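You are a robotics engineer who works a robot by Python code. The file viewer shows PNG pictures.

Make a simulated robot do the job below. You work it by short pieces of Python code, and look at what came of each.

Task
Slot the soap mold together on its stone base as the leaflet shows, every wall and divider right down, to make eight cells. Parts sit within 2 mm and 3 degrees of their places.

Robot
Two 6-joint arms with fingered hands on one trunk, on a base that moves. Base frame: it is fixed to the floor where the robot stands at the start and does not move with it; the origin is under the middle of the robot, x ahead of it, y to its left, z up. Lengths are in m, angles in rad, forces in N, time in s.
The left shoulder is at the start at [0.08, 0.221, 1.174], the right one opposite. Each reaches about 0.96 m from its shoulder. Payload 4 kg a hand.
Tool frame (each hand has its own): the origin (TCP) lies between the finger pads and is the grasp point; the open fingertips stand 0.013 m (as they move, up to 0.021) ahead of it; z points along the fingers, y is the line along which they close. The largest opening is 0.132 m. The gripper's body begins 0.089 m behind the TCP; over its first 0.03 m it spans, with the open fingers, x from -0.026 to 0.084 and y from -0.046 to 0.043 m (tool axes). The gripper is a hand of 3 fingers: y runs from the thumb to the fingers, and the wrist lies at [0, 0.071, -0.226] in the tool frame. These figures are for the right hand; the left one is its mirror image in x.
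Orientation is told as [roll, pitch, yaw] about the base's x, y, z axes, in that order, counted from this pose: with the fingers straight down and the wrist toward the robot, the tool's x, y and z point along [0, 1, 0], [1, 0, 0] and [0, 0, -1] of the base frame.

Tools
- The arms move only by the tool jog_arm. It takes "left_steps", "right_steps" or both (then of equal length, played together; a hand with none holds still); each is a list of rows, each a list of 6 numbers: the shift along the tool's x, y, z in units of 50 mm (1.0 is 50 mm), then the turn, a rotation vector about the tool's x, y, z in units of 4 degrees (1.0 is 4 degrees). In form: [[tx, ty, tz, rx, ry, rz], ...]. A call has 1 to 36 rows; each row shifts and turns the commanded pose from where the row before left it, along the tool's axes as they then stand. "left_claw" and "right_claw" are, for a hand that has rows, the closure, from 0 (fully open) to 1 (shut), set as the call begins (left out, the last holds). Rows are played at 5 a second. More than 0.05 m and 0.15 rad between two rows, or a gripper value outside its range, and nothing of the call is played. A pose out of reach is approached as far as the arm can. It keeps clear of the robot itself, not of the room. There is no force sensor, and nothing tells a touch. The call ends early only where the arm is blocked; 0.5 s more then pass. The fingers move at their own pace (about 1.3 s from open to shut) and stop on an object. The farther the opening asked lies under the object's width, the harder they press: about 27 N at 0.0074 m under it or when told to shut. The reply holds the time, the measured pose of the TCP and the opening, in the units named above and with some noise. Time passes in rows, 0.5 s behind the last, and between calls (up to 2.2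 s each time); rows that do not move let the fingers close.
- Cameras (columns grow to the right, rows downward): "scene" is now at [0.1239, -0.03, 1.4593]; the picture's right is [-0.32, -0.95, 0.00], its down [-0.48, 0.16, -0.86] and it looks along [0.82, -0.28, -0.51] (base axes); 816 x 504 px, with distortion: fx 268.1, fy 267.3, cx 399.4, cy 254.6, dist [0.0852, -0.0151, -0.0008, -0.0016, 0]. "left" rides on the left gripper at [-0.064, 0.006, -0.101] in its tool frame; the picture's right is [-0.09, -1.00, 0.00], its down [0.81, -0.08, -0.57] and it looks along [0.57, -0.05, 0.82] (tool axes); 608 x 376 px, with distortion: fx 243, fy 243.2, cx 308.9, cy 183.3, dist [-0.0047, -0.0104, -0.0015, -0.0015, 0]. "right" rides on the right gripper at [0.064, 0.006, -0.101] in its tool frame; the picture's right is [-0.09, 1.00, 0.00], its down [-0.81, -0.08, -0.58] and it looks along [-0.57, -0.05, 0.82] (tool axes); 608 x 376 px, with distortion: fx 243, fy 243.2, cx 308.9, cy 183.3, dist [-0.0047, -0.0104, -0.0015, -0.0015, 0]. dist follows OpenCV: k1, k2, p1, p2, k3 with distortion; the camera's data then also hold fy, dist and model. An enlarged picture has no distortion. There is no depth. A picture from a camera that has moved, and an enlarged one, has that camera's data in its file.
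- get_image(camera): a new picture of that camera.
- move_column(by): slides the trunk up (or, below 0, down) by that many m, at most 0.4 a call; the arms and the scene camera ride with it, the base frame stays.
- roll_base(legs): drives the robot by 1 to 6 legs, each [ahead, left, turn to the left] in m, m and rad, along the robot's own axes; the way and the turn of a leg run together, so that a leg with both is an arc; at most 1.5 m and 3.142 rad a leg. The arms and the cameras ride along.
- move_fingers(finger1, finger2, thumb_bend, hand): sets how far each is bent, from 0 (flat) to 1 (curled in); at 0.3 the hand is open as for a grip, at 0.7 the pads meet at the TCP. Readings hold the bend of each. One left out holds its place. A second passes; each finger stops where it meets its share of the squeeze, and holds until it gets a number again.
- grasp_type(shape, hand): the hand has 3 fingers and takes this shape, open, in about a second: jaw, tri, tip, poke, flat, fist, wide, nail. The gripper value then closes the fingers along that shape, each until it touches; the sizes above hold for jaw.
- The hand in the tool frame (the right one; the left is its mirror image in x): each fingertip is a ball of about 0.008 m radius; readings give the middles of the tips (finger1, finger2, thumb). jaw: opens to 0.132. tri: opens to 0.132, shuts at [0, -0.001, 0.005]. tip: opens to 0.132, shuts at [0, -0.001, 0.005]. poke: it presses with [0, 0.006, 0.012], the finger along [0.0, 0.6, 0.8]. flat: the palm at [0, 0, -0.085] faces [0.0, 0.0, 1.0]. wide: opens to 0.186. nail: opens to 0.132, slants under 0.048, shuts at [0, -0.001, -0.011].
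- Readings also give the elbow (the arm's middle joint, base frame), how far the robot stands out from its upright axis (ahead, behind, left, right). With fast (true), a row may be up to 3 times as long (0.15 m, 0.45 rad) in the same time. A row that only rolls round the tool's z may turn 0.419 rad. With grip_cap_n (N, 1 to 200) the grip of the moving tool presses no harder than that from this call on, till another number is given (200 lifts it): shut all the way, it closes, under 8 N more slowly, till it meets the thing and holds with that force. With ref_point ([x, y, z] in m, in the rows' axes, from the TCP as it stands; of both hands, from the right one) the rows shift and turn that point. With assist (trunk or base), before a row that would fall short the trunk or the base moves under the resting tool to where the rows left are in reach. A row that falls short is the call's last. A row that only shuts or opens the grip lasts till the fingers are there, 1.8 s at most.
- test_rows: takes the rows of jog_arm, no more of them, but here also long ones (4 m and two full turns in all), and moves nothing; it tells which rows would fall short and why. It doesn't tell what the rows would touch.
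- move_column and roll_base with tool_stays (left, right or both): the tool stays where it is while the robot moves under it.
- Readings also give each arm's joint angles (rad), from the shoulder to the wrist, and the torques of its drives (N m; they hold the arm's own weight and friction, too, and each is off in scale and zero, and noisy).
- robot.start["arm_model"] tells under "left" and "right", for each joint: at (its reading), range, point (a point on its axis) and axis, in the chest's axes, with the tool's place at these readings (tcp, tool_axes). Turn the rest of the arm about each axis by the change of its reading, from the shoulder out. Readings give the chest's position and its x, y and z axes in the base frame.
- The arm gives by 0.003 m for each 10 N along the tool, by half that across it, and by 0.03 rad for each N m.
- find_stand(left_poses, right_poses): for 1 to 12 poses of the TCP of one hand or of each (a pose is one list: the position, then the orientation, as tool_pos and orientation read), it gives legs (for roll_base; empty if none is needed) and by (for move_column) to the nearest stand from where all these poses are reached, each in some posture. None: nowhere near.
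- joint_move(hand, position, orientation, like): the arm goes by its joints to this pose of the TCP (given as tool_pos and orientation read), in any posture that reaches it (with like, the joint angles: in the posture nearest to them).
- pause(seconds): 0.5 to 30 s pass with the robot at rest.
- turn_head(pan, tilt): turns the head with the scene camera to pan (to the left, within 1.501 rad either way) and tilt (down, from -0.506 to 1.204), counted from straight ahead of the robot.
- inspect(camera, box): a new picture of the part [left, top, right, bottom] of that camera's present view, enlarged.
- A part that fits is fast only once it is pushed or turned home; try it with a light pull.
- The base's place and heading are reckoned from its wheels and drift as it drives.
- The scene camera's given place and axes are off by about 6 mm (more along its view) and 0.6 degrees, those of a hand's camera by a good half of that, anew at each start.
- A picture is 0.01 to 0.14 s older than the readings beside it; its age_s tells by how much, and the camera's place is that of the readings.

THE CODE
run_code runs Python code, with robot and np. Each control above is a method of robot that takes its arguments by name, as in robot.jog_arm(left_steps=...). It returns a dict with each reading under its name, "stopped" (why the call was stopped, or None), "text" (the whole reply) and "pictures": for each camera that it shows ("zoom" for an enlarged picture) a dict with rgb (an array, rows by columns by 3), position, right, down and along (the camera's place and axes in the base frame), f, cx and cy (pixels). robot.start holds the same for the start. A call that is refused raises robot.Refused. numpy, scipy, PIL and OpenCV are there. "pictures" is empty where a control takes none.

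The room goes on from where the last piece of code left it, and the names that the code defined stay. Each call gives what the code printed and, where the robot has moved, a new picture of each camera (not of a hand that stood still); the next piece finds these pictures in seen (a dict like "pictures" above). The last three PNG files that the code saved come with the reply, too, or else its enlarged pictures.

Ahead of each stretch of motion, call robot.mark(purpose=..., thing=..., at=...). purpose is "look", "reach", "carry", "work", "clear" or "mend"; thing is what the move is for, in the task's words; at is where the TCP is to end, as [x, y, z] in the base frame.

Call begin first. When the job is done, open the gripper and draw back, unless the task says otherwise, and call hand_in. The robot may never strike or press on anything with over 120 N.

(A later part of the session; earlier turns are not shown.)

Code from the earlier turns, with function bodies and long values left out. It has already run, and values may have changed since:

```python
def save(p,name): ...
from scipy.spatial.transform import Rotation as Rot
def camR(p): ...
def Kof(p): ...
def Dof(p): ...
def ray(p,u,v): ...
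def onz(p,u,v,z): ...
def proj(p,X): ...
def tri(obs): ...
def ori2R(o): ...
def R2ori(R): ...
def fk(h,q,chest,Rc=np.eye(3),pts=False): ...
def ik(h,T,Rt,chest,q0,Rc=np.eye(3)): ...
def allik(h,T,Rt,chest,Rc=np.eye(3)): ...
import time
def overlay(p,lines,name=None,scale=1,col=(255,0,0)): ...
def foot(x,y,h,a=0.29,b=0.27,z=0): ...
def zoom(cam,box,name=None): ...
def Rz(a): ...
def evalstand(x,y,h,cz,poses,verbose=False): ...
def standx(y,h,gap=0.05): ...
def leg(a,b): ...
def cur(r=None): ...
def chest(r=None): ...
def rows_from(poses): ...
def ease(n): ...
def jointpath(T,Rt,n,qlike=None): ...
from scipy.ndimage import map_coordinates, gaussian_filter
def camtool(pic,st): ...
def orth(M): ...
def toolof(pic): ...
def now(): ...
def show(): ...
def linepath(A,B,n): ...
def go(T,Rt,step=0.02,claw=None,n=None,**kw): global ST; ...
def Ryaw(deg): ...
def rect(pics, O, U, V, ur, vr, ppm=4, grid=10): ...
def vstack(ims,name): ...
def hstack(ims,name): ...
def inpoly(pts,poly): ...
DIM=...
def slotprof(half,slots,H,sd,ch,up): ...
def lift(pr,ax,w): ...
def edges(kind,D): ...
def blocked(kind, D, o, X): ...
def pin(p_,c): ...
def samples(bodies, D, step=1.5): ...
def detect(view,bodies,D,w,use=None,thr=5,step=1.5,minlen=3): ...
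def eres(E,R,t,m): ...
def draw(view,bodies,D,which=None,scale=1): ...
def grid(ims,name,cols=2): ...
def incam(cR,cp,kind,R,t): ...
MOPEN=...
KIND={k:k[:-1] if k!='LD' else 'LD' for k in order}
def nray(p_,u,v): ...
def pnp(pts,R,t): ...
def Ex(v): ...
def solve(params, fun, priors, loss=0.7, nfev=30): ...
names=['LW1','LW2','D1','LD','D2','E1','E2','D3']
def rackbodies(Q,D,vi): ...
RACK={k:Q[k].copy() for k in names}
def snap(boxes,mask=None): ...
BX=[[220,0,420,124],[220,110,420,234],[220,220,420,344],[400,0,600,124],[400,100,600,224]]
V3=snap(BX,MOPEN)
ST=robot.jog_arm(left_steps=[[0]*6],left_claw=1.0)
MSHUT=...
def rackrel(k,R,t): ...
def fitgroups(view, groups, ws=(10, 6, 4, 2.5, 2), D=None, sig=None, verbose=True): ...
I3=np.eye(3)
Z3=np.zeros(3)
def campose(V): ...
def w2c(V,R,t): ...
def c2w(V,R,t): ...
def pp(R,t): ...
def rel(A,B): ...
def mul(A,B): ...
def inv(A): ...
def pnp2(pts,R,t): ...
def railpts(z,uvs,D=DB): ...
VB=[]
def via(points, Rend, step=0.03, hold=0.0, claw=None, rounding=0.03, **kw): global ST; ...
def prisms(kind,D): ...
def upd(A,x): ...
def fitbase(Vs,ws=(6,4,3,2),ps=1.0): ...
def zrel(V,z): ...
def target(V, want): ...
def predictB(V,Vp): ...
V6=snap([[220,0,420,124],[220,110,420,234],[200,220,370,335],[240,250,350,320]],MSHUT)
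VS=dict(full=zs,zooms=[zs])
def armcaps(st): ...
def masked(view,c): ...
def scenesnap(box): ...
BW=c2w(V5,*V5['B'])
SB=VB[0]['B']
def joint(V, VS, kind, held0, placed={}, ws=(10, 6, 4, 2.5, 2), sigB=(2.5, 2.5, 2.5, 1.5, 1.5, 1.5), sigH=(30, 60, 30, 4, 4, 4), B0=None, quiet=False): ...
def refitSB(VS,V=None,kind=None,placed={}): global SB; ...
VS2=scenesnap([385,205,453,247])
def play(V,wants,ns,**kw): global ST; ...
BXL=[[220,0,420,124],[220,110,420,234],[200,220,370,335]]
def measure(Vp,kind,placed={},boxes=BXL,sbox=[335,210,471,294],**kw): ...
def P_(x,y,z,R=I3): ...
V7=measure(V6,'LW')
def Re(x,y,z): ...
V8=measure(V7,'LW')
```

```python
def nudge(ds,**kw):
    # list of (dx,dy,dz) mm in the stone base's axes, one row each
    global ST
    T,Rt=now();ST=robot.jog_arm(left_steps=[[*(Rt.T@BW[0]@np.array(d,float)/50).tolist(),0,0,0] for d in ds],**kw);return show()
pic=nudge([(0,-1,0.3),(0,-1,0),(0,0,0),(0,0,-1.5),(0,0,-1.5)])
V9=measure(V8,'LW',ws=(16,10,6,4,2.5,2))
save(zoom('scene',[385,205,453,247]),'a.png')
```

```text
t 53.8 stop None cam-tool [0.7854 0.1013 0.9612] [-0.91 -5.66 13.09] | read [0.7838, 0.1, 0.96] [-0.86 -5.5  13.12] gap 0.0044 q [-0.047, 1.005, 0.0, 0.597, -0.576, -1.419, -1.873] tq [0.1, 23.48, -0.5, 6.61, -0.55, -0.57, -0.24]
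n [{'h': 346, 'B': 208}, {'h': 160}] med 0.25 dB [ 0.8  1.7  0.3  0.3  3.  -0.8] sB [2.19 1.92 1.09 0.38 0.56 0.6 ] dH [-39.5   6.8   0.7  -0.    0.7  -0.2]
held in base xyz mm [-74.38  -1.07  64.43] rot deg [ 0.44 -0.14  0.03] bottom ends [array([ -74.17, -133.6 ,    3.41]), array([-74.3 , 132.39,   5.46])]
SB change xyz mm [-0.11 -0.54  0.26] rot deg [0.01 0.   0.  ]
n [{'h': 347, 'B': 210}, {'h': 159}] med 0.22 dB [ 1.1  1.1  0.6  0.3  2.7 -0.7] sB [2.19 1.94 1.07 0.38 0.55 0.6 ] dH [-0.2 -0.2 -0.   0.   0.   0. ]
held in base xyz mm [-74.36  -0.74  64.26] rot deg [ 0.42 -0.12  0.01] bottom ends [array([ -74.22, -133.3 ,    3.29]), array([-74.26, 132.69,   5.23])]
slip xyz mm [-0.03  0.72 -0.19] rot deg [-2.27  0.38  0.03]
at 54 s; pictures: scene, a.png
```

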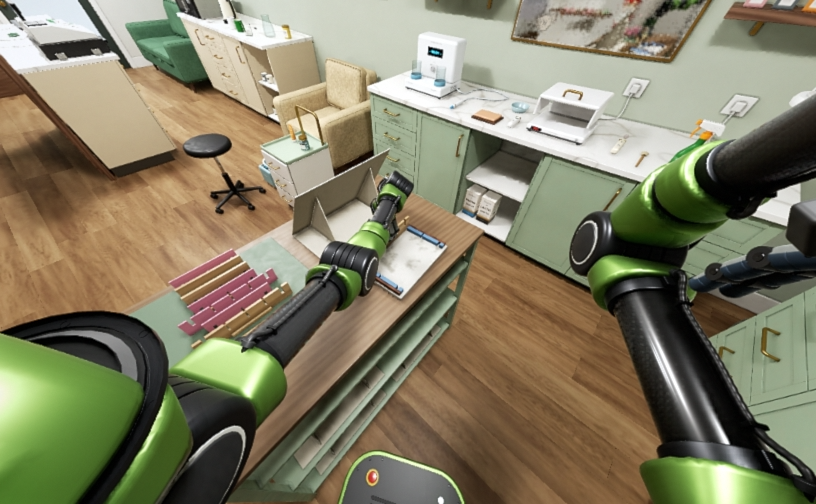

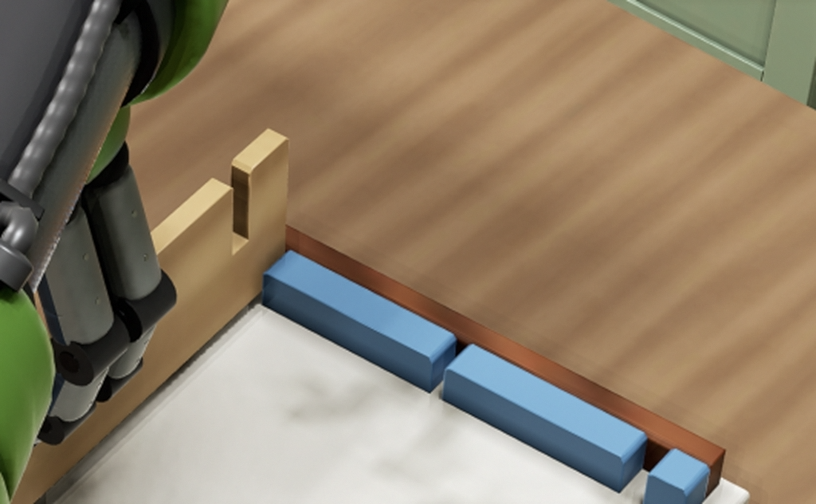

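```python
robot.mark(purpose='work',thing='first long wall',at=(now()[0]-[0,0,0.005]).tolist())
pic=nudge([(0,0.4,-2),(0,0.2,-2),(0,0,-1.5)])
V10=measure(V9,'LW')
save(zoom('scene',[385,205,453,247]),'a.png')
```

```text
t 54.7 stop None cam-tool [0.7844 0.1016 0.9573] [-0.92 -5.62 13.08] | read [0.785, 0.1013, 0.9566] [-0.74 -5.5  13.01] gap 0.0044 q [-0.047, 1.012, 0.0, 0.569, -0.578, -1.401, -1.861] tq [0.5, 21.13, -0.44, 5.99, -0.55, -1.07, -0.45]
n [{'h': 347, 'B': 216}, {'h': 151}] med 0.21 dB [ 1.2  1.3  0.7 -0.4  2.2 -0.2] sB [2.2  1.91 1.06 0.37 0.55 0.59] dH [-17.9  -2.7   0.8  -0.    0.3   0.1]
held in base xyz mm [-74.53   0.41  60.  ] rot deg [-0.62 -0.24  0.04] bottom ends [array([ -74.2 , -133.24,    1.46]), array([-74.37, 132.75,  -1.44])]
SB change xyz mm [ 0.06 -0.17  0.26] rot deg [0.01 0.   0.  ]
n [{'h': 347, 'B': 213}, {'h': 148}] med 0.20 dB [ 1.2  1.2  0.8 -0.4  2.1 -0.2] sB [2.2  1.92 1.06 0.37 0.55 0.59] dH [-0.3  0.7 -0.   0.  -0.   0. ]
held in base xyz mm [-74.54   0.51  59.94] rot deg [-0.64 -0.19  0.03] bottom ends [array([ -74.26, -133.16,    1.43]), array([-74.41, 132.83,  -1.54])]
slip xyz mm [-0.04  0.28  0.09] rot deg [-1.05 -0.11  0.04]
at 55 s; pictures: scene, left, a.png
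```

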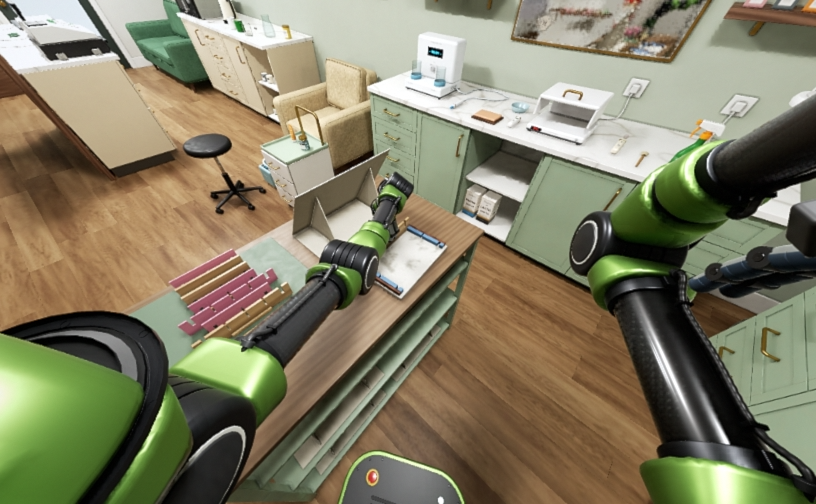

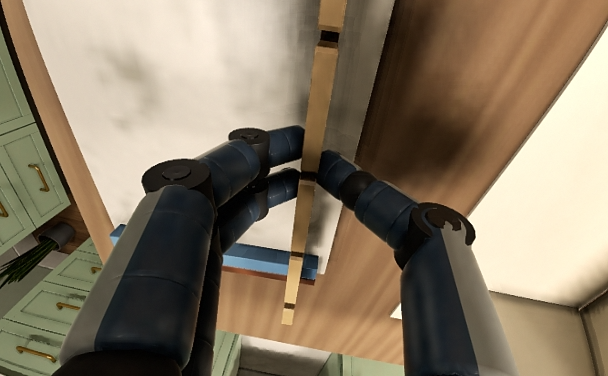

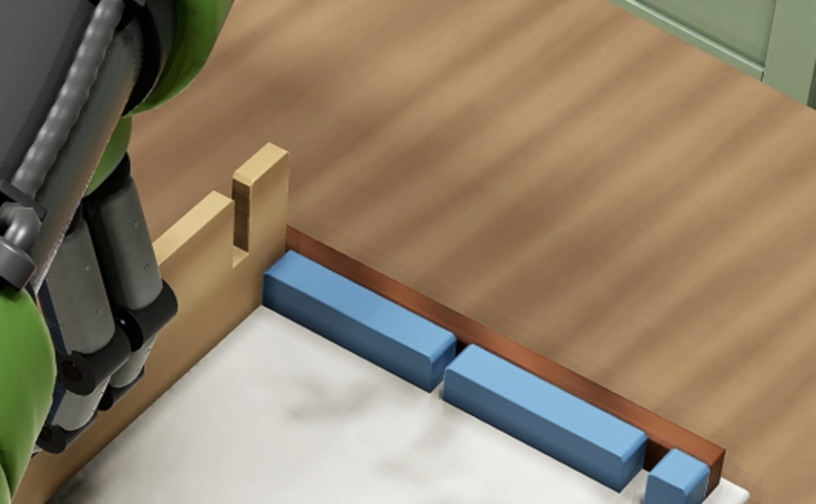

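```python
pic=nudge([(0,1.0,0),(0,0,0)])
robot.mark(purpose='clear',thing='first long wall',at=(now()[0]+[0,0,0.05]).tolist())
ST=robot.jog_arm(left_steps=[[0]*6],left_claw=0.81);pic=show()
V11=snap(BXL,MOPEN);VS=scenesnap([335,210,471,294])
h0=mul(w2c(V11,*BW),P_(-74.4,-1,60))
HB=joint(V11,VS,'LW',h0,ws=(16,10,6,4,2.5,2));refitSB(VS,V11,'LW');HB=joint(V11,VS,'LW',V11['held'],ws=(4,2.5,2))
grid(draw(V11,V11['bods'][0],DIM,[0,2]),'a.png')
```

```text
t 55.2 stop None cam-tool [0.7855 0.1008 0.9558] [-0.99 -5.72 13.13] | read [0.7843, 0.0992, 0.9545] [-0.97 -5.5  13.12] gap 0.0044 q [-0.049, 1.018, 0.0, 0.555, -0.579, -1.396, -1.857] tq [0.19, 23.28, -0.37, 6.36, -0.42, -0.43, -0.19]
t 57.2 stop None cam-tool [0.7855 0.0986 0.9561] [-1.08 -5.66 13.08] | read [0.7853, 0.0988, 0.9566] [-0.97 -5.61 13.12] gap 0.0254 q [-0.047, 1.007, 0.0, 0.576, -0.578, -1.407, -1.864] tq [-0.3, 24.29, -0.5, 7.68, -0.35, -0.02, -0.02]
n [{'h': 332, 'B': 249}, {'h': 148}] med 0.20 dB [ 0.9  1.1 -0.1 -0.7  0.8 -0. ] sB [2.18 1.8  0.99 0.35 0.45 0.52] dH [-5.   0.5 -0.1 -0.7  2.  -0.9]
held in base xyz mm [-74.36   0.09  59.08] rot deg [-0.34 -0.03  0.  ] bottom ends [array([ -74.32, -133.27,   -0.13]), array([-74.33, 132.73,  -1.7 ])]
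SB change xyz mm [0.22 0.16 0.08] rot deg [0. 0. 0.]
n [{'h': 367, 'B': 252}, {'h': 147}] med 0.20 dB [ 0.6  1.4 -0.2 -0.7  1.3 -0.3] sB [2.18 1.79 1.   0.35 0.44 0.51] dH [ 2.9 -0.6 -0.1 -0.   0.2 -0.4]
held in base xyz mm [-74.34  -0.16  59.  ] rot deg [-0.16 -0.09  0.  ] bottom ends [array([ -74.24, -133.32,   -0.63]), array([-74.26, 132.68,  -1.36])]
at 57 s; pictures: scene, left, a.png
```

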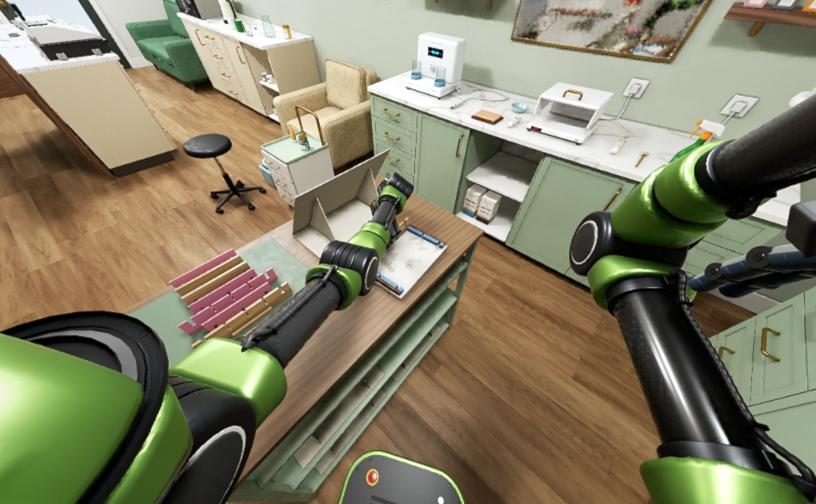

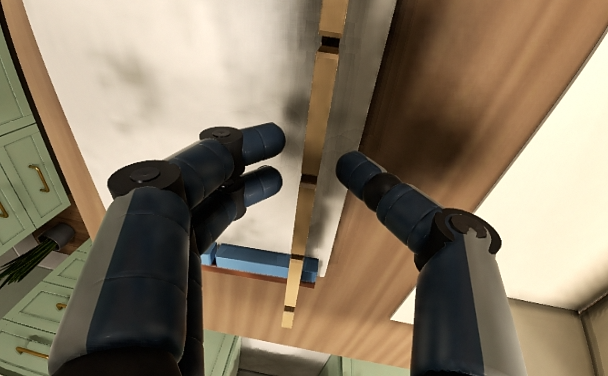

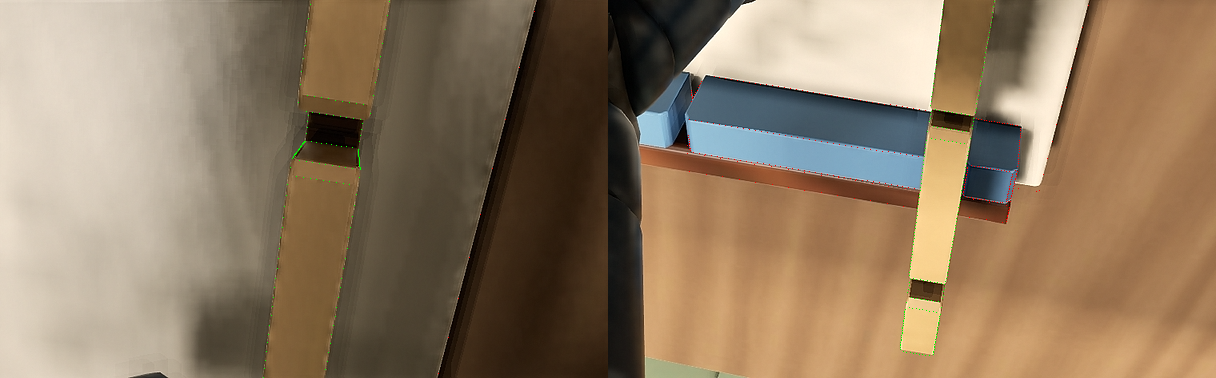

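```python
cR,cp=campose(V3);Rr,tr=V3['rack']
for nm,uv in (('thumb',(392,172)),('f1',(153,88)),('f2',(148,212))):
    d=Rr.T@np.r_[nray(V3['zooms'][1],*uv),1];o=-Rr.T@tr;print(nm,(o+d*(-0.0135-o[2])/d[2])*1000)
RW=c2w(V3,*V3['rack']);RW=(Rz(np.radians(7.06)),RW[1])
def rackpt(k,y,z,x=0): return RW[1]+RW[0]@np.array([RACK[k][0]+x,y,z])/1000
T,Rt=now();hov=rackpt('LW2',0,25,-1)
robot.mark(purpose='reach',thing='second long wall',at=rackpt('LW2',0,-10).tolist())
pic=via([T+[-0.004,0,0.06],hov+[0,0,0.04],hov],Ryaw(7.06),hold=0.04,step=0.035)
V12=snap(BX,MOPEN)
left_in_rack=names[1:]
def fitrack(V,ks,ws=(16,10,6,3,2)):
    g,b=fitgroups(V,{'rack':(*w2c(V,*RWc),{k:rackrel(k,I3,Z3) for k in ks})},ws=ws,sig={'rack':[5,5,5,3,3,3]});V['rack']=g['rack']
    print('rack world',pp(*c2w(V,*g['rack'])),'cam in rack',(inv(g['rack'])[1]*1000).round(2));return b
RWc=c2w(V3,*V3['rack'])
b=fitrack(V12,left_in_rack[:5])
VS=scenesnap([335,210,471,294]);save(VS['full'],'b.png')
grid(draw(V12,b,DIM,[1,2]),'a.png')
```

```text
thumb [-19.9713   1.5939 -13.5   ]
f1 [ 19.189   -9.6244 -13.5   ]
f2 [ 19.9178  13.3678 -13.5   ]
t 61.8 stop None cam-tool [ 0.7494 -0.3999  0.9837] [-0.11  0.2   7.01] | read [0.7491, -0.4016, 0.982] [-0.11  0.17  7.16] gap 0.0254 q [0.77, 0.14, 0.0, 2.101, -0.201, -1.562, -2.897] tq [-0.24, 10.24, -0.33, 6.75, -0.16, 0.52, 0.01]
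fit n {'D1': 263, 'D2': 141, 'LD': 461, 'E1': 37, 'LW2': 595} med 0.3 {'rack': array([0.8 , 0.77, 0.3 , 0.02, 0.05, 0.11])}
rack world xyz mm [ 791.11 -394.58  960.22] rot deg [0.45 0.22 7.11] cam in rack [-35.84 -62.67 124.34]
at 62 s; pictures: scene, left, b.png, a.png
```

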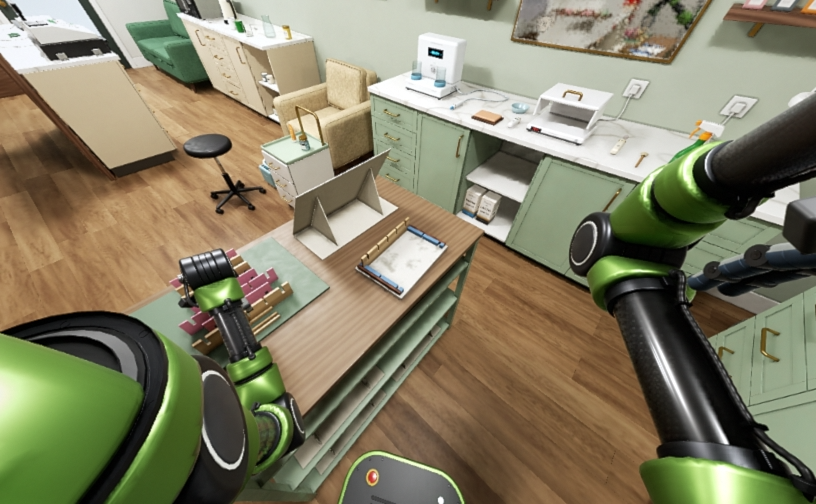

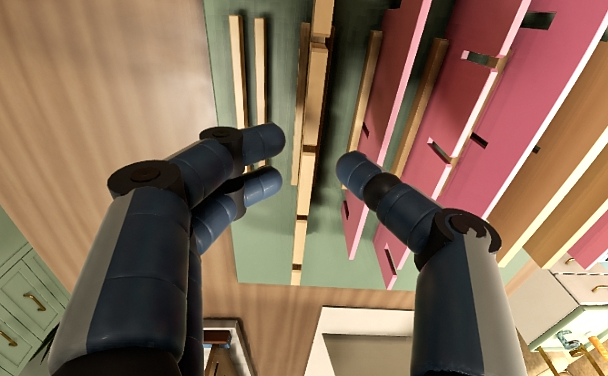

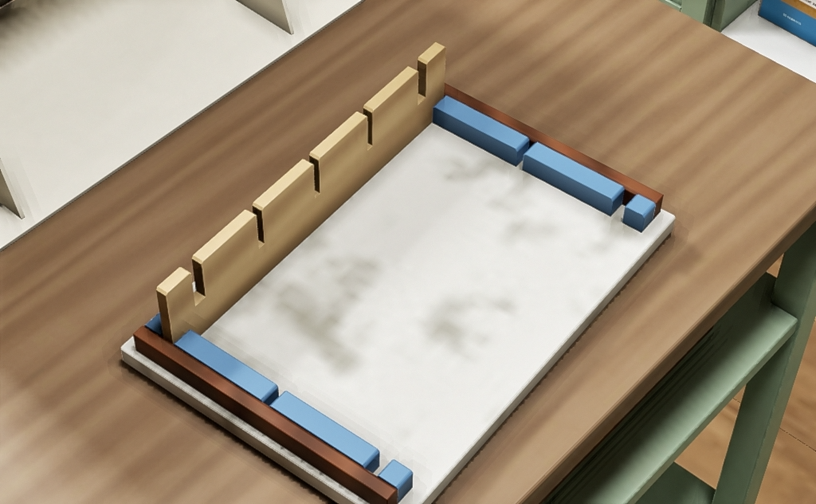

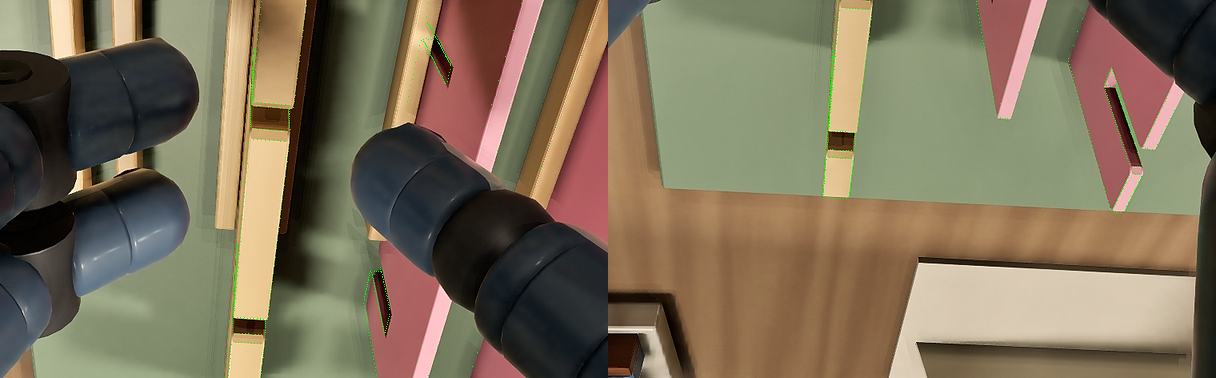

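```python
VS=scenesnap([335,213,485,306])
g,b=fitgroups(VS,{'B':(*SB,{'B':('B',I3,Z3)}),'w':(*mul(SB,P_(-74.4,-0.3,60)),{'LW1':('LW',I3,Z3)})},ws=(3,2,2),sig={'B':[1,1,1,1,1,1],'w':[5,5,5,2,2,2]})
print(pp(*rel(g['B'],g['w'])),'| SB change',pp(*rel(SB,g['B'])),'| vs first',pp(*rel(VB[0]['B'],g['B'])));SB=g['B']
GRIP=np.array([5.3,-61.6,91.0])
def tograsp(V,k,dy=0,dz=0):
    T,Rt=toolof(V['full']);c=inv(V['rack'])[1]*1000;d=GRIP+[RACK[k][0],dy,dz]-c
    Rk=c2w(V,*V['rack'])[0];yaw=np.degrees(Rot.from_matrix(Rk).as_euler('xyz')[2])
    return T+Rk@d/1000,Ryaw(yaw)
T2,R2=tograsp(V12,'LW2');print(T2)
pic=go(T2,R2,step=0.012)
V13=snap(BX,MOPEN);b=fitrack(V13,left_in_rack[:5])
ST=robot.jog_arm(left_steps=[[0]*6],left_claw=1.0);pic=show();print(ST['left_fingertips'])
V14=snap(BX,MSHUT)
h0=mul(V13['rack'],P_(RACK['LW2'][0],0,0))
g,b=fitgroups(V14,{'rack':(*V13['rack'],{k:rackrel(k,I3,Z3) for k in names[2:6]}),'held':(*h0,{'h':('LW',I3,Z3)})},sig={'held':[10,20,10,3,2,1]});V14.update(g)
print('held rel rack',pp(*rel(g['rack'],g['held'])))
```

```text
fit n {'B': 1203, 'LW1': 745} med 0.13 {'B': array([0.83, 0.94, 0.69, 0.25, 0.34, 0.5 ]), 'w': array([3.05, 4.62, 2.04, 0.8 , 0.88, 1.21])}
xyz mm [-73.58  -1.19  59.69] rot deg [-0.07  0.06  0.07] | SB change xyz mm [ 0.15  1.39 -0.81] rot deg [-0.04  0.   -0.  ] | vs first xyz mm [ 0.16 -0.32  0.5 ] rot deg [0.01 0.01 0.  ]
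[ 0.7481 -0.3987  0.9504]
t 63.2 stop None cam-tool [ 0.7495 -0.3986  0.9489] [ 0.1  -0.36  6.94] | read [0.7472, -0.3981, 0.9493] [ 0.29 -0.11  7.1 ] gap 0.0254 q [0.768, 0.101, 0.0, 2.042, -0.199, -1.471, -2.875] tq [0.57, 10.67, -0.52, 7.08, -0.1, 0.41, 0.05]
fit n {'D2': 32, 'LD': 385, 'D1': 266, 'LW2': 580} med 0.34 {'rack': array([0.89, 0.89, 0.3 , 0.02, 0.05, 0.11])}
rack world xyz mm [ 792.   -395.61  957.06] rot deg [0.59 0.45 7.05] cam in rack [-37.56 -60.68  92.48]
t 64.8 stop None cam-tool [ 0.7488 -0.398   0.9482] [ 0.12 -0.35  6.92] | read [0.7472, -0.3981, 0.9488] [ 0.23 -0.23  6.99] gap 0.0066 q [0.77, 0.103, 0.0, 2.04, -0.197, -1.473, -2.875] tq [0.28, 11.06, -0.39, 7.82, -0.17, 0.64, -0.01]
[[-0.0126, 0.0105, 0.005], [0.0125, 0.0102, 0.0034], [-0.0006, -0.0073, 0.0012]]
fit n {'D2': 42, 'h': 535, 'LD': 326, 'D1': 270} med 0.24 {'rack': array([1.45, 1.26, 0.82, 0.07, 0.12, 0.16]), 'held': array([1.81, 1.4 , 0.35, 0.02, 0.07, 0.16])}
held rel rack xyz mm [-40.52  -0.16   1.43] rot deg [-0.38 -0.47  0.03]
at 65 s; pictures: scene, left, 201_zoom.png, 202_zoom.png, 203_zoom.png
```

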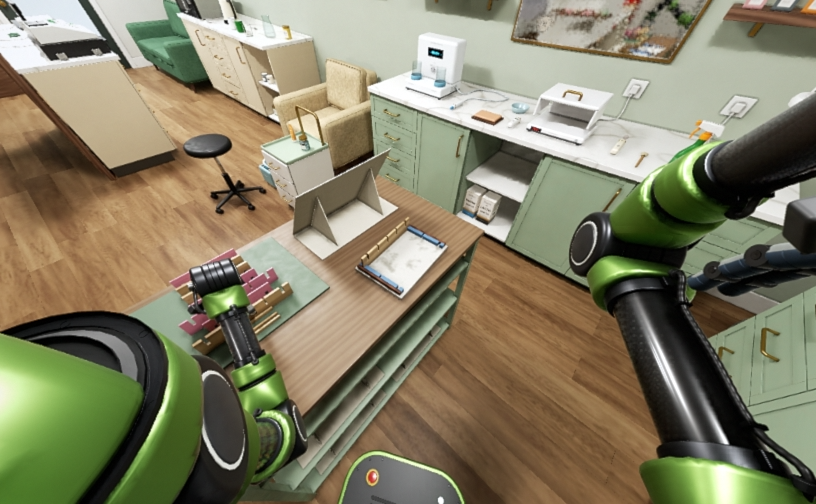

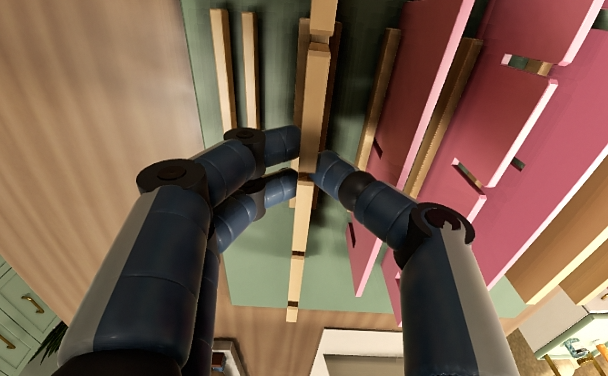

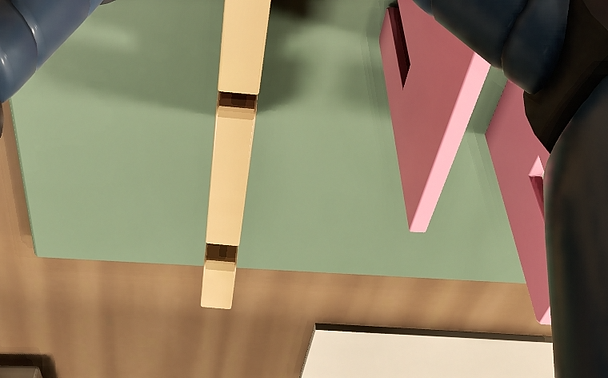

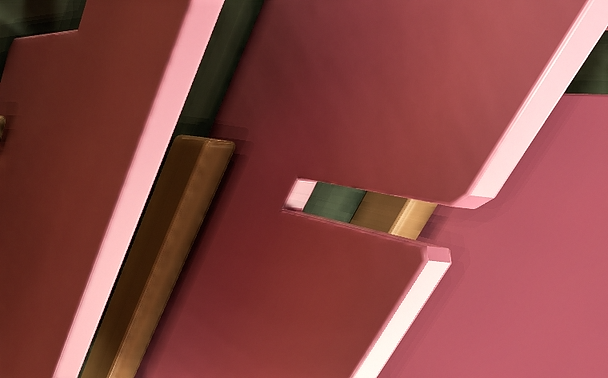

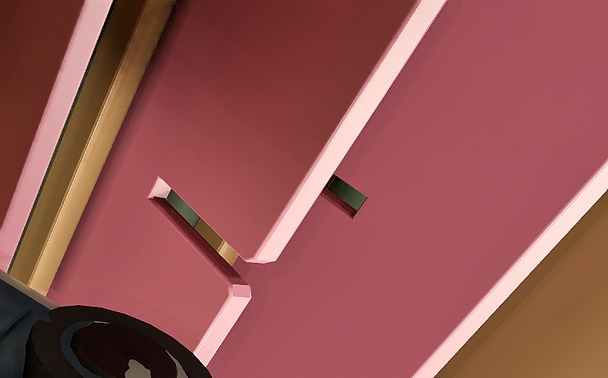

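```python
PL={'LW1':P_(-74.4,-0.3,60)}
def bpt(x,y,z): return BW[1]+BW[0]@np.array([x,y,z])/1000
T,Rt=now();hov=bpt(74.4,3,85)
Rh=ori2R([0,np.radians(-4),np.radians(11.4)])
robot.mark(purpose='carry',thing='second long wall',at=bpt(74.4,3,48).tolist())
pic=via([T+[0,0,0.065],hov+[0,-0.01,0.02],hov],Rh,hold=0.06,step=0.028)
BXN=[[220,0,420,124],[220,110,420,234],[200,220,370,335],[380,0,560,112],[380,100,560,212]]
V15=snap(BXN,MSHUT);VS=scenesnap([335,210,471,294])
h0=mul(V14['held'],(Re(0,4,0),Z3))
g,b=fitgroups(V15,{'held':(*h0,{'h':('LW',I3,Z3)})},ws=(20,14,8,5,3,2),sig={'held':[30,80,30,3,3,3]});print('in hand vs rack',pp(*rel(V14['held'],g['held'])))
HB=joint(V15,VS,'LW',g['held'],PL);refitSB(VS,V15,'LW',PL);HB=joint(V15,VS,'LW',V15['held'],PL,ws=(4,2.5,2))
grid(draw(V15,V15['bods'][0],DIM,[0,2,3,4]),'a.png');grid(draw(VS,V15['bods'][1],DIM),'b.png',1)
```

```text
t 70.6 stop None cam-tool [0.9287 0.127  0.9938] [-0.09 -3.82 11.51] | read [0.9278, 0.1263, 0.9928] [-0.11 -3.72 11.63] gap 0.0064 q [-0.271, 0.81, 0.0, 1.063, -0.635, -1.731, -1.857] tq [0.38, 22.36, -0.49, 8.03, -0.44, 0.17, -0.02]
fit n {'h': 532} med 0.18 {'held': array([1.92, 1.27, 0.34, 0.02, 0.07, 0.17])}
in hand vs rack xyz mm [ 0.22 -0.12  0.06] rot deg [0.43 3.78 1.46]
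n [{'h': 554, 'B': 388, 'LW1': 61}, {}] med 0.35 dB [ 2.5 -1.3 -0.1  1.5  1.1  0.6] sB [1.32 1.75 0.95 0.43 0.31 0.29] dH [ 0.8 22.5  0.5  0.   0.  -0.1]
held in base xyz mm [71.04 -0.42 94.19] rot deg [-0.21  1.8   1.73] bottom ends [array([  73.19, -133.63,   34.7 ]), array([ 65.14, 132.25,  33.74])]
SB change xyz mm [-0.55 -1.19 -0.7 ] rot deg [ 0.01 -0.    0.01]
n [{'h': 554, 'B': 138, 'LW1': 48}, {}] med 0.33 dB [ 0.2 -0.1 -0.2  0.5 -0.5  0.5] sB [1.8  2.1  1.16 0.48 0.33 0.39] dH [ 0. -0. -0.  0.  0. -0.]
held in base xyz mm [72.17  1.36 94.38] rot deg [-0.08  1.73  1.74] bottom ends [array([  74.4 , -131.71,   34.58]), array([ 66.32, 134.17,  34.23])]
at 71 s; pictures: scene, left, a.png, b.png
```

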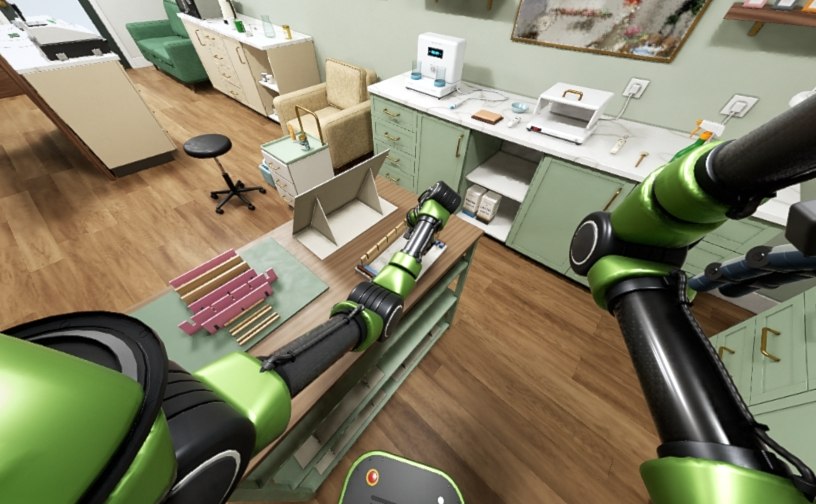

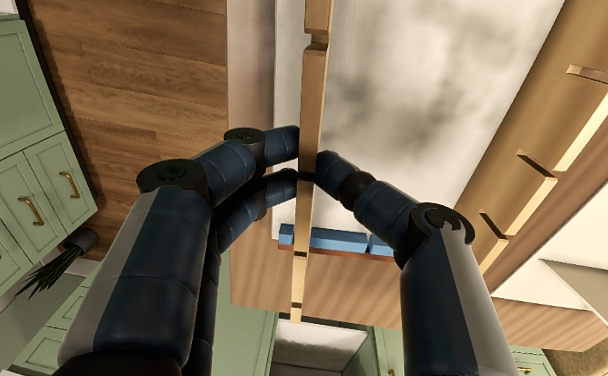

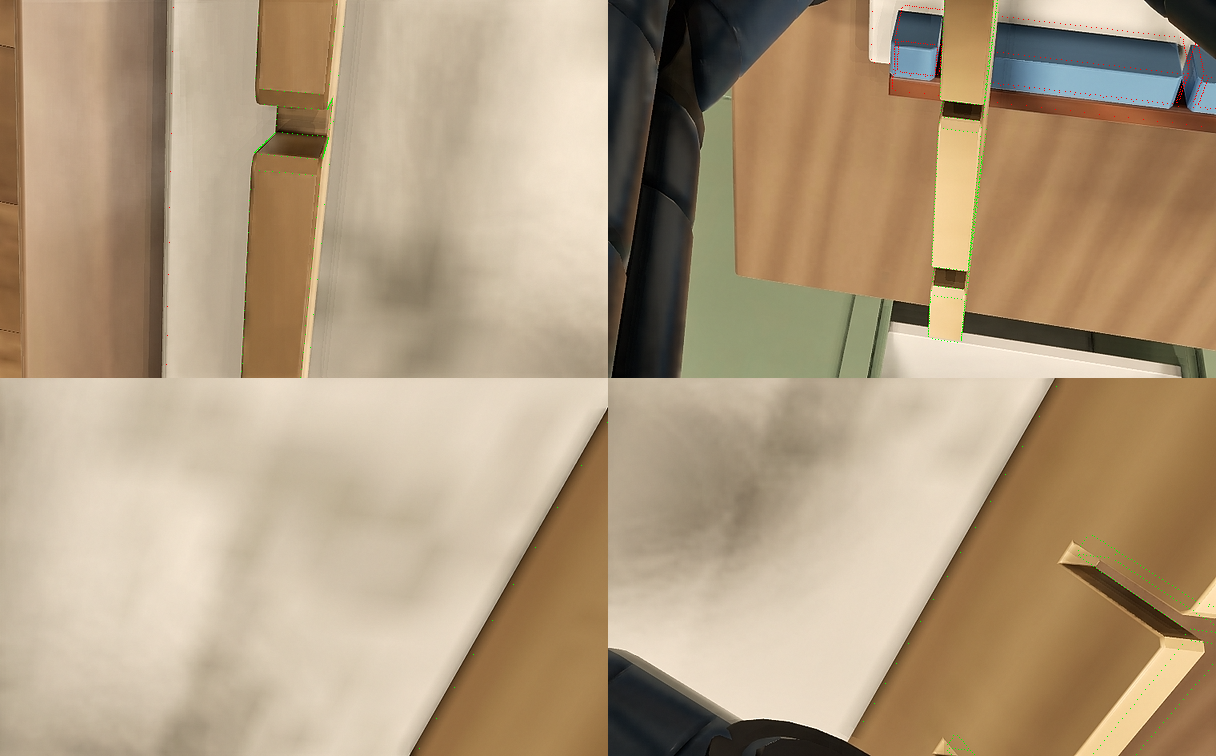

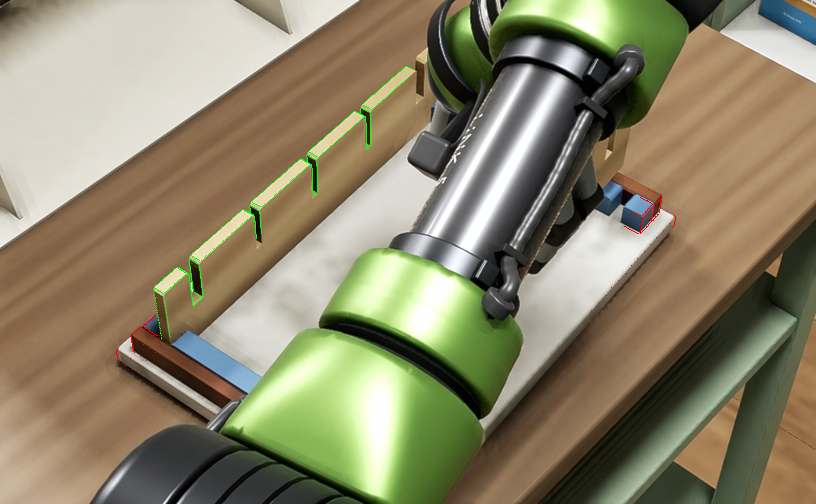

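```python
SB0=VB[0]['B']
def aboutcam(B0,x):
    cp=inv(B0)[1];dR=Ex(x[:3]/1000);return mul(B0,(dR,cp-dR@cp+x[3:]/1000))
def joint(V,VS,kind,held0,placed={},ws=(16,12,8,6,4,3,2,2),sigB=(3,3,3,2,2,2),sigH=(30,60,30,4,4,4),free=(),quiet=False):
    B0=w2c(V,*BW);E={k:edges(k,DIM) for k in('LW','LD','E','D','B')};Q={'B':np.zeros(6),'H':np.zeros(6),'S':np.zeros(6)}
    for n in placed: Q[n]=np.zeros(6)
    def poses(Q): return aboutcam(B0,Q['B']),(upd(held0,Q['H']) if kind else None)
    def bods(Q):
        B,H=poses(Q);o=[];S_=aboutcam(SB0,Q['S'])
        for i,Bc_ in enumerate((B,S_)):
            d={'B':('B',*Bc_)}
            if kind: d['h']=(kind,*(H if i==0 else mul(S_,rel(B,H))))
            d.update({n:(KIND[n],*mul(Bc_,upd(p_,Q[n]))) for n,p_ in placed.items()});o.append(d)
        return o
    sp={n:np.array([10,20,10,2,2,2.] if n in free else [0.5,6,1,0.3,0.3,0.1] if KIND[n][0]=='L' else [1,6,1,0.3,0.3,0.2]) for n in placed}
    for w in ws:
        b=bods(Q);ms=[detect(V,b[0],DIM,w),detect(VS,b[1],DIM,min(w,4)) if VS else {}]
        def fun(Q):
            b=bods(Q);return np.concatenate([eres(E[b[i][n][0]],*b[i][n][1:],m) for i in(0,1) for n,m in ms[i].items()])
        Q,sg,res=solve(Q,fun,lambda Q:np.concatenate([Q['B']/sigB,Q['H']/sigH,Q['S']/[2,2,1,1,1,0.7]]+[Q[n]/sp[n] for n in placed]),nfev=4,loss=0.7 if w<7 else 1.5)
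    V['B'],V['held']=poses(Q);V['bods']=bods(Q);V['VS']=VS;V['placed']={n:upd(p_,Q[n]) for n,p_ in placed.items()}
    print('n',[{n:len(m[0]) for n,m in x.items()} for x in ms],'med %.2f'%np.median(np.abs(res)),'dB',Q['B'].round(1),'sB',sg['B'].round(2),'dS',Q['S'].round(1))
    if not quiet:
        for n in placed: print('  ',n,pp(*V['placed'][n]))
    if kind:
        HB=rel(V['B'],V['held']);hl=DIM['L' if kind[0]=='L' else 'Lc']/2000
        print('HELD',pp(*HB),'bottom ends',[(1000*(HB[1]+HB[0]@np.array([0,s*hl,-0.06]))).round(2) for s in(-1,1)]);return HB
BXN=[[220,0,420,124],[220,110,420,234],[200,205,400,329],[440,30,608,160],[440,140,608,275]]
h=V15['held'];V15=snap(BXN,MSHUT)
HB=joint(V15,VS,'LW',h,PL)
grid(draw(V15,V15['bods'][0],DIM,[2,3,4])+[draw(VS,V15['bods'][1],DIM,scale=0.745)[0]],'a.png')
```

```text
n [{'h': 550, 'B': 418, 'LW1': 458}, {'B': 188, 'LW1': 596}] med 0.20 dB [ 3.4 -0.9  0.3  1.8  2.2 -0.7] sB [1.25 1.6  0.98 0.39 0.34 0.25] dS [-0.4  0.1  0.7 -0.2 -0.5 -0.1]
   LW1 xyz mm [-74.13  -0.74  59.92] rot deg [-0.01  0.58 -0.02]
HELD xyz mm [70.84 -1.61 95.52] rot deg [-0.3   0.5   1.68] bottom ends [array([  74.23, -134.88,   36.23]), array([ 66.41, 131.  ,  34.82])]
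at 71 s; pictures: a.png
```

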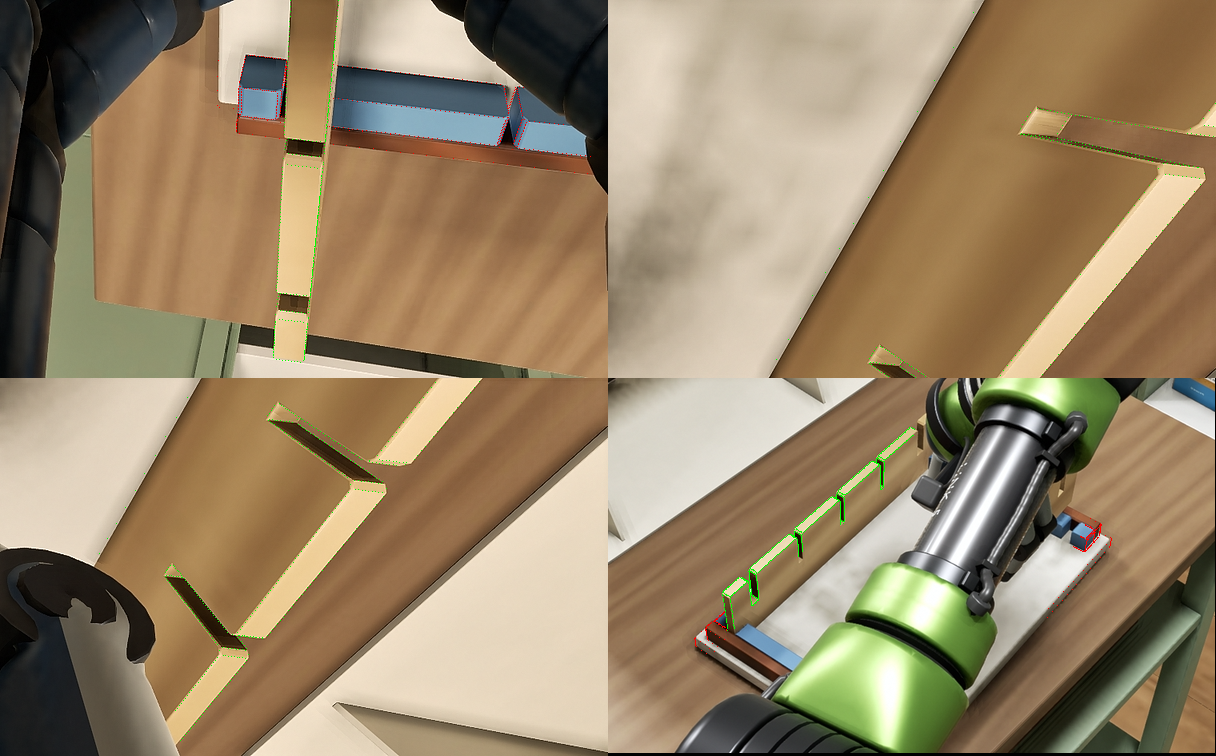

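```python
def meas(Vp,kind,boxes,sbox=[335,210,471,294],show_=None,**kw):
    V=snap(boxes,MSHUT if kind and not kw.get('opened') else MOPEN);VS=scenesnap(sbox);h0=kw.pop('h0',None) or (Vp['held'] if kind else None);kw.pop('opened',None)
    joint(V,VS,kind,h0,PL,**kw)
    if kind and Vp.get('held'): print('slip',pp(*rel(Vp['held'],V['held'])))
    ims=draw(V,V['bods'][0],DIM,show_ or [0,2]);grid(ims,'a.png');return V
PL['LW1']=P_(-74.3,-0.55,60)
pic=play(V15,[P_(74.4,-0.1,86),P_(74.4,-0.1,79.5)],[3,2])
V16=meas(V15,'LW',BXN)
```

```text
t 71.9 stop None cam-tool [0.9325 0.1278 0.9769] [ 0.32 -4.04  9.92] | read [0.9315, 0.1295, 0.9775] [ 0.34 -4.07  9.91] gap 0.0063 q [-0.274, 0.792, 0.0, 1.049, -0.625, -1.688, -1.854] tq [-0.07, 22.98, -0.46, 7.71, -0.43, 0.14, 0.04]
n [{'h': 563, 'B': 305, 'LW1': 95}, {'B': 206, 'LW1': 669}] med 0.19 dB [-1.8  0.1  0.1  2.1 -0.3  0.2] sB [1.8  1.93 1.19 0.45 0.37 0.41] dS [-0.9  0.4  0.4 -0.2 -0.3 -0.2]
   LW1 xyz mm [-74.27  -0.69  60.  ] rot deg [0.   0.26 0.01]
HELD xyz mm [74.11  1.14 77.85] rot deg [0.58 0.19 0.39] bottom ends [array([  74.81, -131.24,   16.52]), array([ 73.01, 134.74,  19.19])]
slip xyz mm [-0.22  0.   -0.1 ] rot deg [ 0.18 -0.    0.25]
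at 72 s; pictures: scene, left, a.png
```

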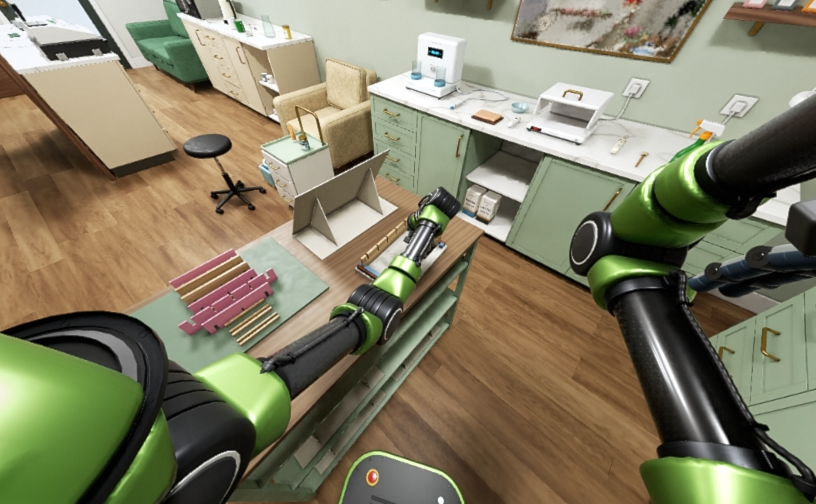

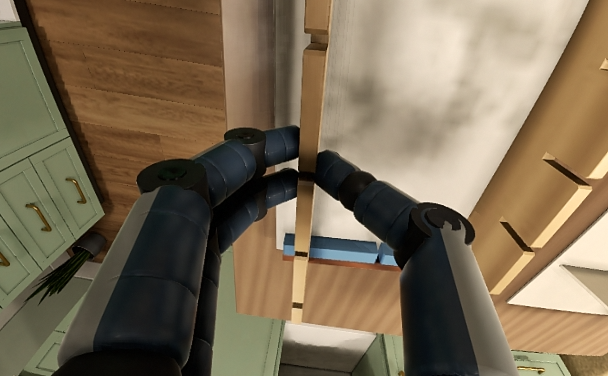

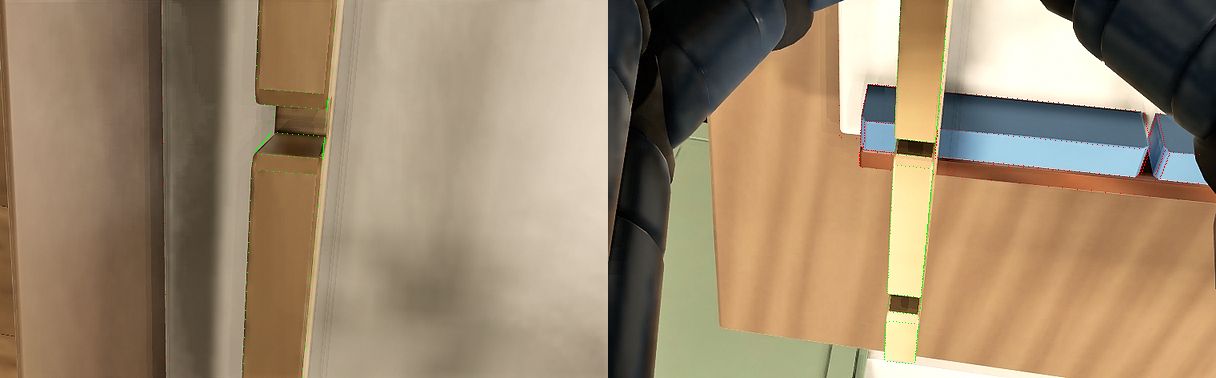

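```python
grid(draw(V16,V16['bods'][0],DIM,[3,4]),'a.png')
```

```text
at 72 s; pictures: a.png
```

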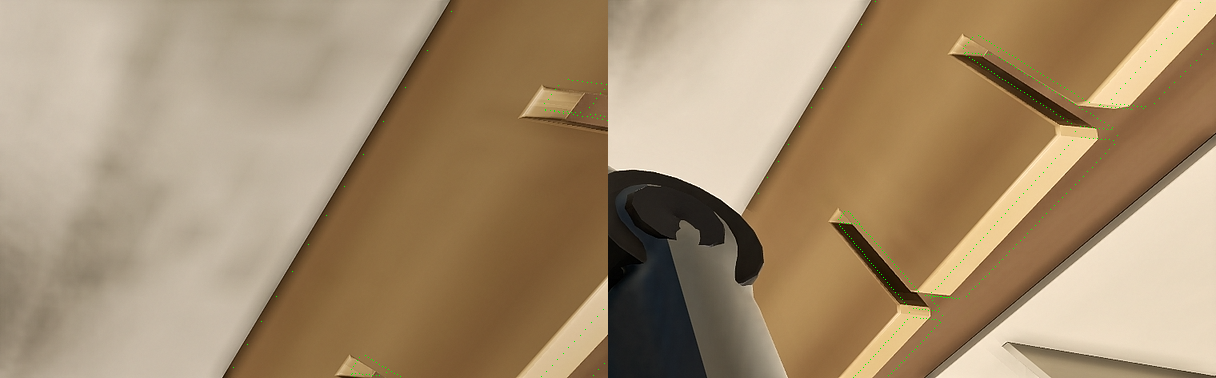

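```python
rng=np.random.default_rng(0)
def coarse(view,bodies,use,posefun,sig,W=45):
    # posefun(x)->(dR,dt) rigid motion in the camera frame applied to the bodies in 'use'
    sm=samples(bodies,DIM,2.5);profs=[];Js=[];ks=np.arange(-W,W+1.);nd=len(sig)
    mv=[posefun(np.eye(nd)[i]) for i in range(nd)]
    for p_ in view['zooms']:
        if '_g' not in p_: p_['_g']=gaussian_filter(p_['rgb'].astype(np.float32),(0.7,0.7,0))
        g=p_['_g'];h,wd=g.shape[:2]
        for n,ei,c,dr,ln in sm:
            if n not in use or len(c)==0: continue
            uv=pin(p_,c);ok=(uv[:,0]>8)&(uv[:,0]<wd-8)&(uv[:,1]>8)&(uv[:,1]<h-8)&~masked(view,c)&(ln>=3)
            if not ok.any(): continue
            c,dr,uv=c[ok],dr[ok],uv[ok];tg=pin(p_,c+dr*1e-4)-uv;tg/=np.linalg.norm(tg,axis=1)[:,None]+1e-12;nr=np.stack([-tg[:,1],tg[:,0]],1)
            pr=0
            for a in(-3,0,3):
                Q=uv[:,None]+ks[None,:,None]*nr[:,None]+a*tg[:,None]
                pr=pr+np.stack([map_coordinates(g[...,j],[Q[...,1],Q[...,0]],order=1,mode='nearest') for j in range(3)],-1)/3
            G_=np.zeros(pr.shape[:2]);G_[:,1:-1]=np.linalg.norm(pr[:,2:]-pr[:,:-2],axis=2);profs.append(np.minimum(np.maximum(G_-4,0),30)/30)
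            Js.append(np.stack([((pin(p_,c@dR.T+dt)-uv)*nr).sum(1) for dR,dt in mv],1))
    pf=np.concatenate(profs);J=np.concatenate(Js);sig=np.array(sig,float);ii=np.arange(len(pf))
    def score(X,pf):
        k=np.clip(np.rint(X@J.T).astype(int)+W,0,2*W);return pf[ii,k].sum(1)-0.004*len(pf)*((X/sig)**2).sum(1)
    X=rng.normal(size=(12000,nd))*sig
    for bl,keep,sc in((4,200,0.35),(2.5,100,0.2),(1.5,40,0.1),(1,10,0.04),(1,1,0)):
        s=score(X,gaussian_filter(pf,(0,bl))*np.sqrt(bl));top=X[np.argsort(-s)[:keep]]
        X=np.r_[top,top[rng.integers(len(top),size=5000)]+rng.normal(size=(5000,nd))*sig*sc*rng.random((5000,1))]
    return top[0]
def joint(V,VS,kind,held0,placed={},ws=(4,3,2,2),sigB=(3,3,3,2.5,2.5,2.5),sigH=(30,60,30,4,4,4),cH=(12,15,8,0.6,0.6,0.6),free=(),quiet=False):
    B0=w2c(V,*BW);E={k:edges(k,DIM) for k in('LW','LD','E','D','B')};Q={'B':np.zeros(6),'H':np.zeros(6),'S':np.zeros(6)}
    for n in placed: Q[n]=np.zeros(6)
    def poses(Q): return aboutcam(B0,Q['B']),(upd(held0,Q['H']) if kind else None)
    def bods(Q):
        B,H=poses(Q);o=[];S_=aboutcam(SB0,Q['S'])
        for i,Bc_ in enumerate((B,S_)):
            d={'B':('B',*Bc_)}
            if kind: d['h']=(kind,*(H if i==0 else mul(S_,rel(B,H))))
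            d.update({n:(KIND[n],*mul(Bc_,upd(p_,Q[n]))) for n,p_ in placed.items()});o.append(d)
        return o
    if kind: Q['H']=coarse(V,bods(Q)[0],['h'],lambda x:mul(upd(held0,x),inv(held0)),cH)
    Q['B']=coarse(V,bods(Q)[0],['B']+list(placed),lambda x:mul(aboutcam(B0,x),inv(B0)),np.array(sigB)*[0.7,0.7,0.7,1,1,1])
    sp={n:np.array([10,20,10,2,2,2.] if n in free else [0.5,6,1,0.3,0.3,0.1] if KIND[n][0]=='L' else [1,6,1,0.3,0.3,0.2]) for n in placed}
    for w in ws:
        b=bods(Q);ms=[detect(V,b[0],DIM,w),detect(VS,b[1],DIM,min(w,4)) if VS else {}]
        def fun(Q):
            b=bods(Q);return np.concatenate([eres(E[b[i][n][0]],*b[i][n][1:],m) for i in(0,1) for n,m in ms[i].items()])
        Q,sg,res=solve(Q,fun,lambda Q:np.concatenate([Q['B']/sigB,Q['H']/sigH,Q['S']/[2,2,1,1,1,0.7]]+[Q[n]/sp[n] for n in placed]),nfev=5)
    V['B'],V['held']=poses(Q);V['bods']=bods(Q);V['VS']=VS;V['placed']={n:upd(p_,Q[n]) for n,p_ in placed.items()}
    print('n',[{n:len(m[0]) for n,m in x.items()} for x in ms],'med %.2f'%np.median(np.abs(res)),'dB',Q['B'].round(1),'sB',sg['B'].round(2),'dS',Q['S'].round(1))
    if not quiet:
        for n in placed: print('  ',n,pp(*V['placed'][n]))
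    if kind:
        HB=rel(V['B'],V['held']);hl=DIM['L' if kind[0]=='L' else 'Lc']/2000
        print('HELD',pp(*HB),'bottom ends',[(1000*(HB[1]+HB[0]@np.array([0,s*hl,-0.06]))).round(2) for s in(-1,1)]);return HB
t0_=time.time();HB=joint(V16,V16['VS'],'LW',V16['held'],PL);print(time.time()-t0_)
grid(draw(V16,V16['bods'][0],DIM,[2,4]),'a.png')
```

```text
n [{'h': 562, 'B': 317, 'LW1': 346}, {'B': 202, 'LW1': 668}] med 0.20 dB [ 2.4 -1.5  1.6  2.2  0.9 -2.2] sB [1.32 1.7  1.02 0.38 0.34 0.27] dS [-0.6  0.4  0.5 -0.2 -0.4 -0.1]
   LW1 xyz mm [-74.1   -0.83  59.93] rot deg [-0.    0.54 -0.  ]
HELD xyz mm [73.88 -0.51 79.98] rot deg [0.34 0.29 0.3 ] bottom ends [array([  74.28, -133.15,   19.19]), array([ 72.88, 132.84,  20.78])]
2.8410162925720215
at 72 s; pictures: a.png
```

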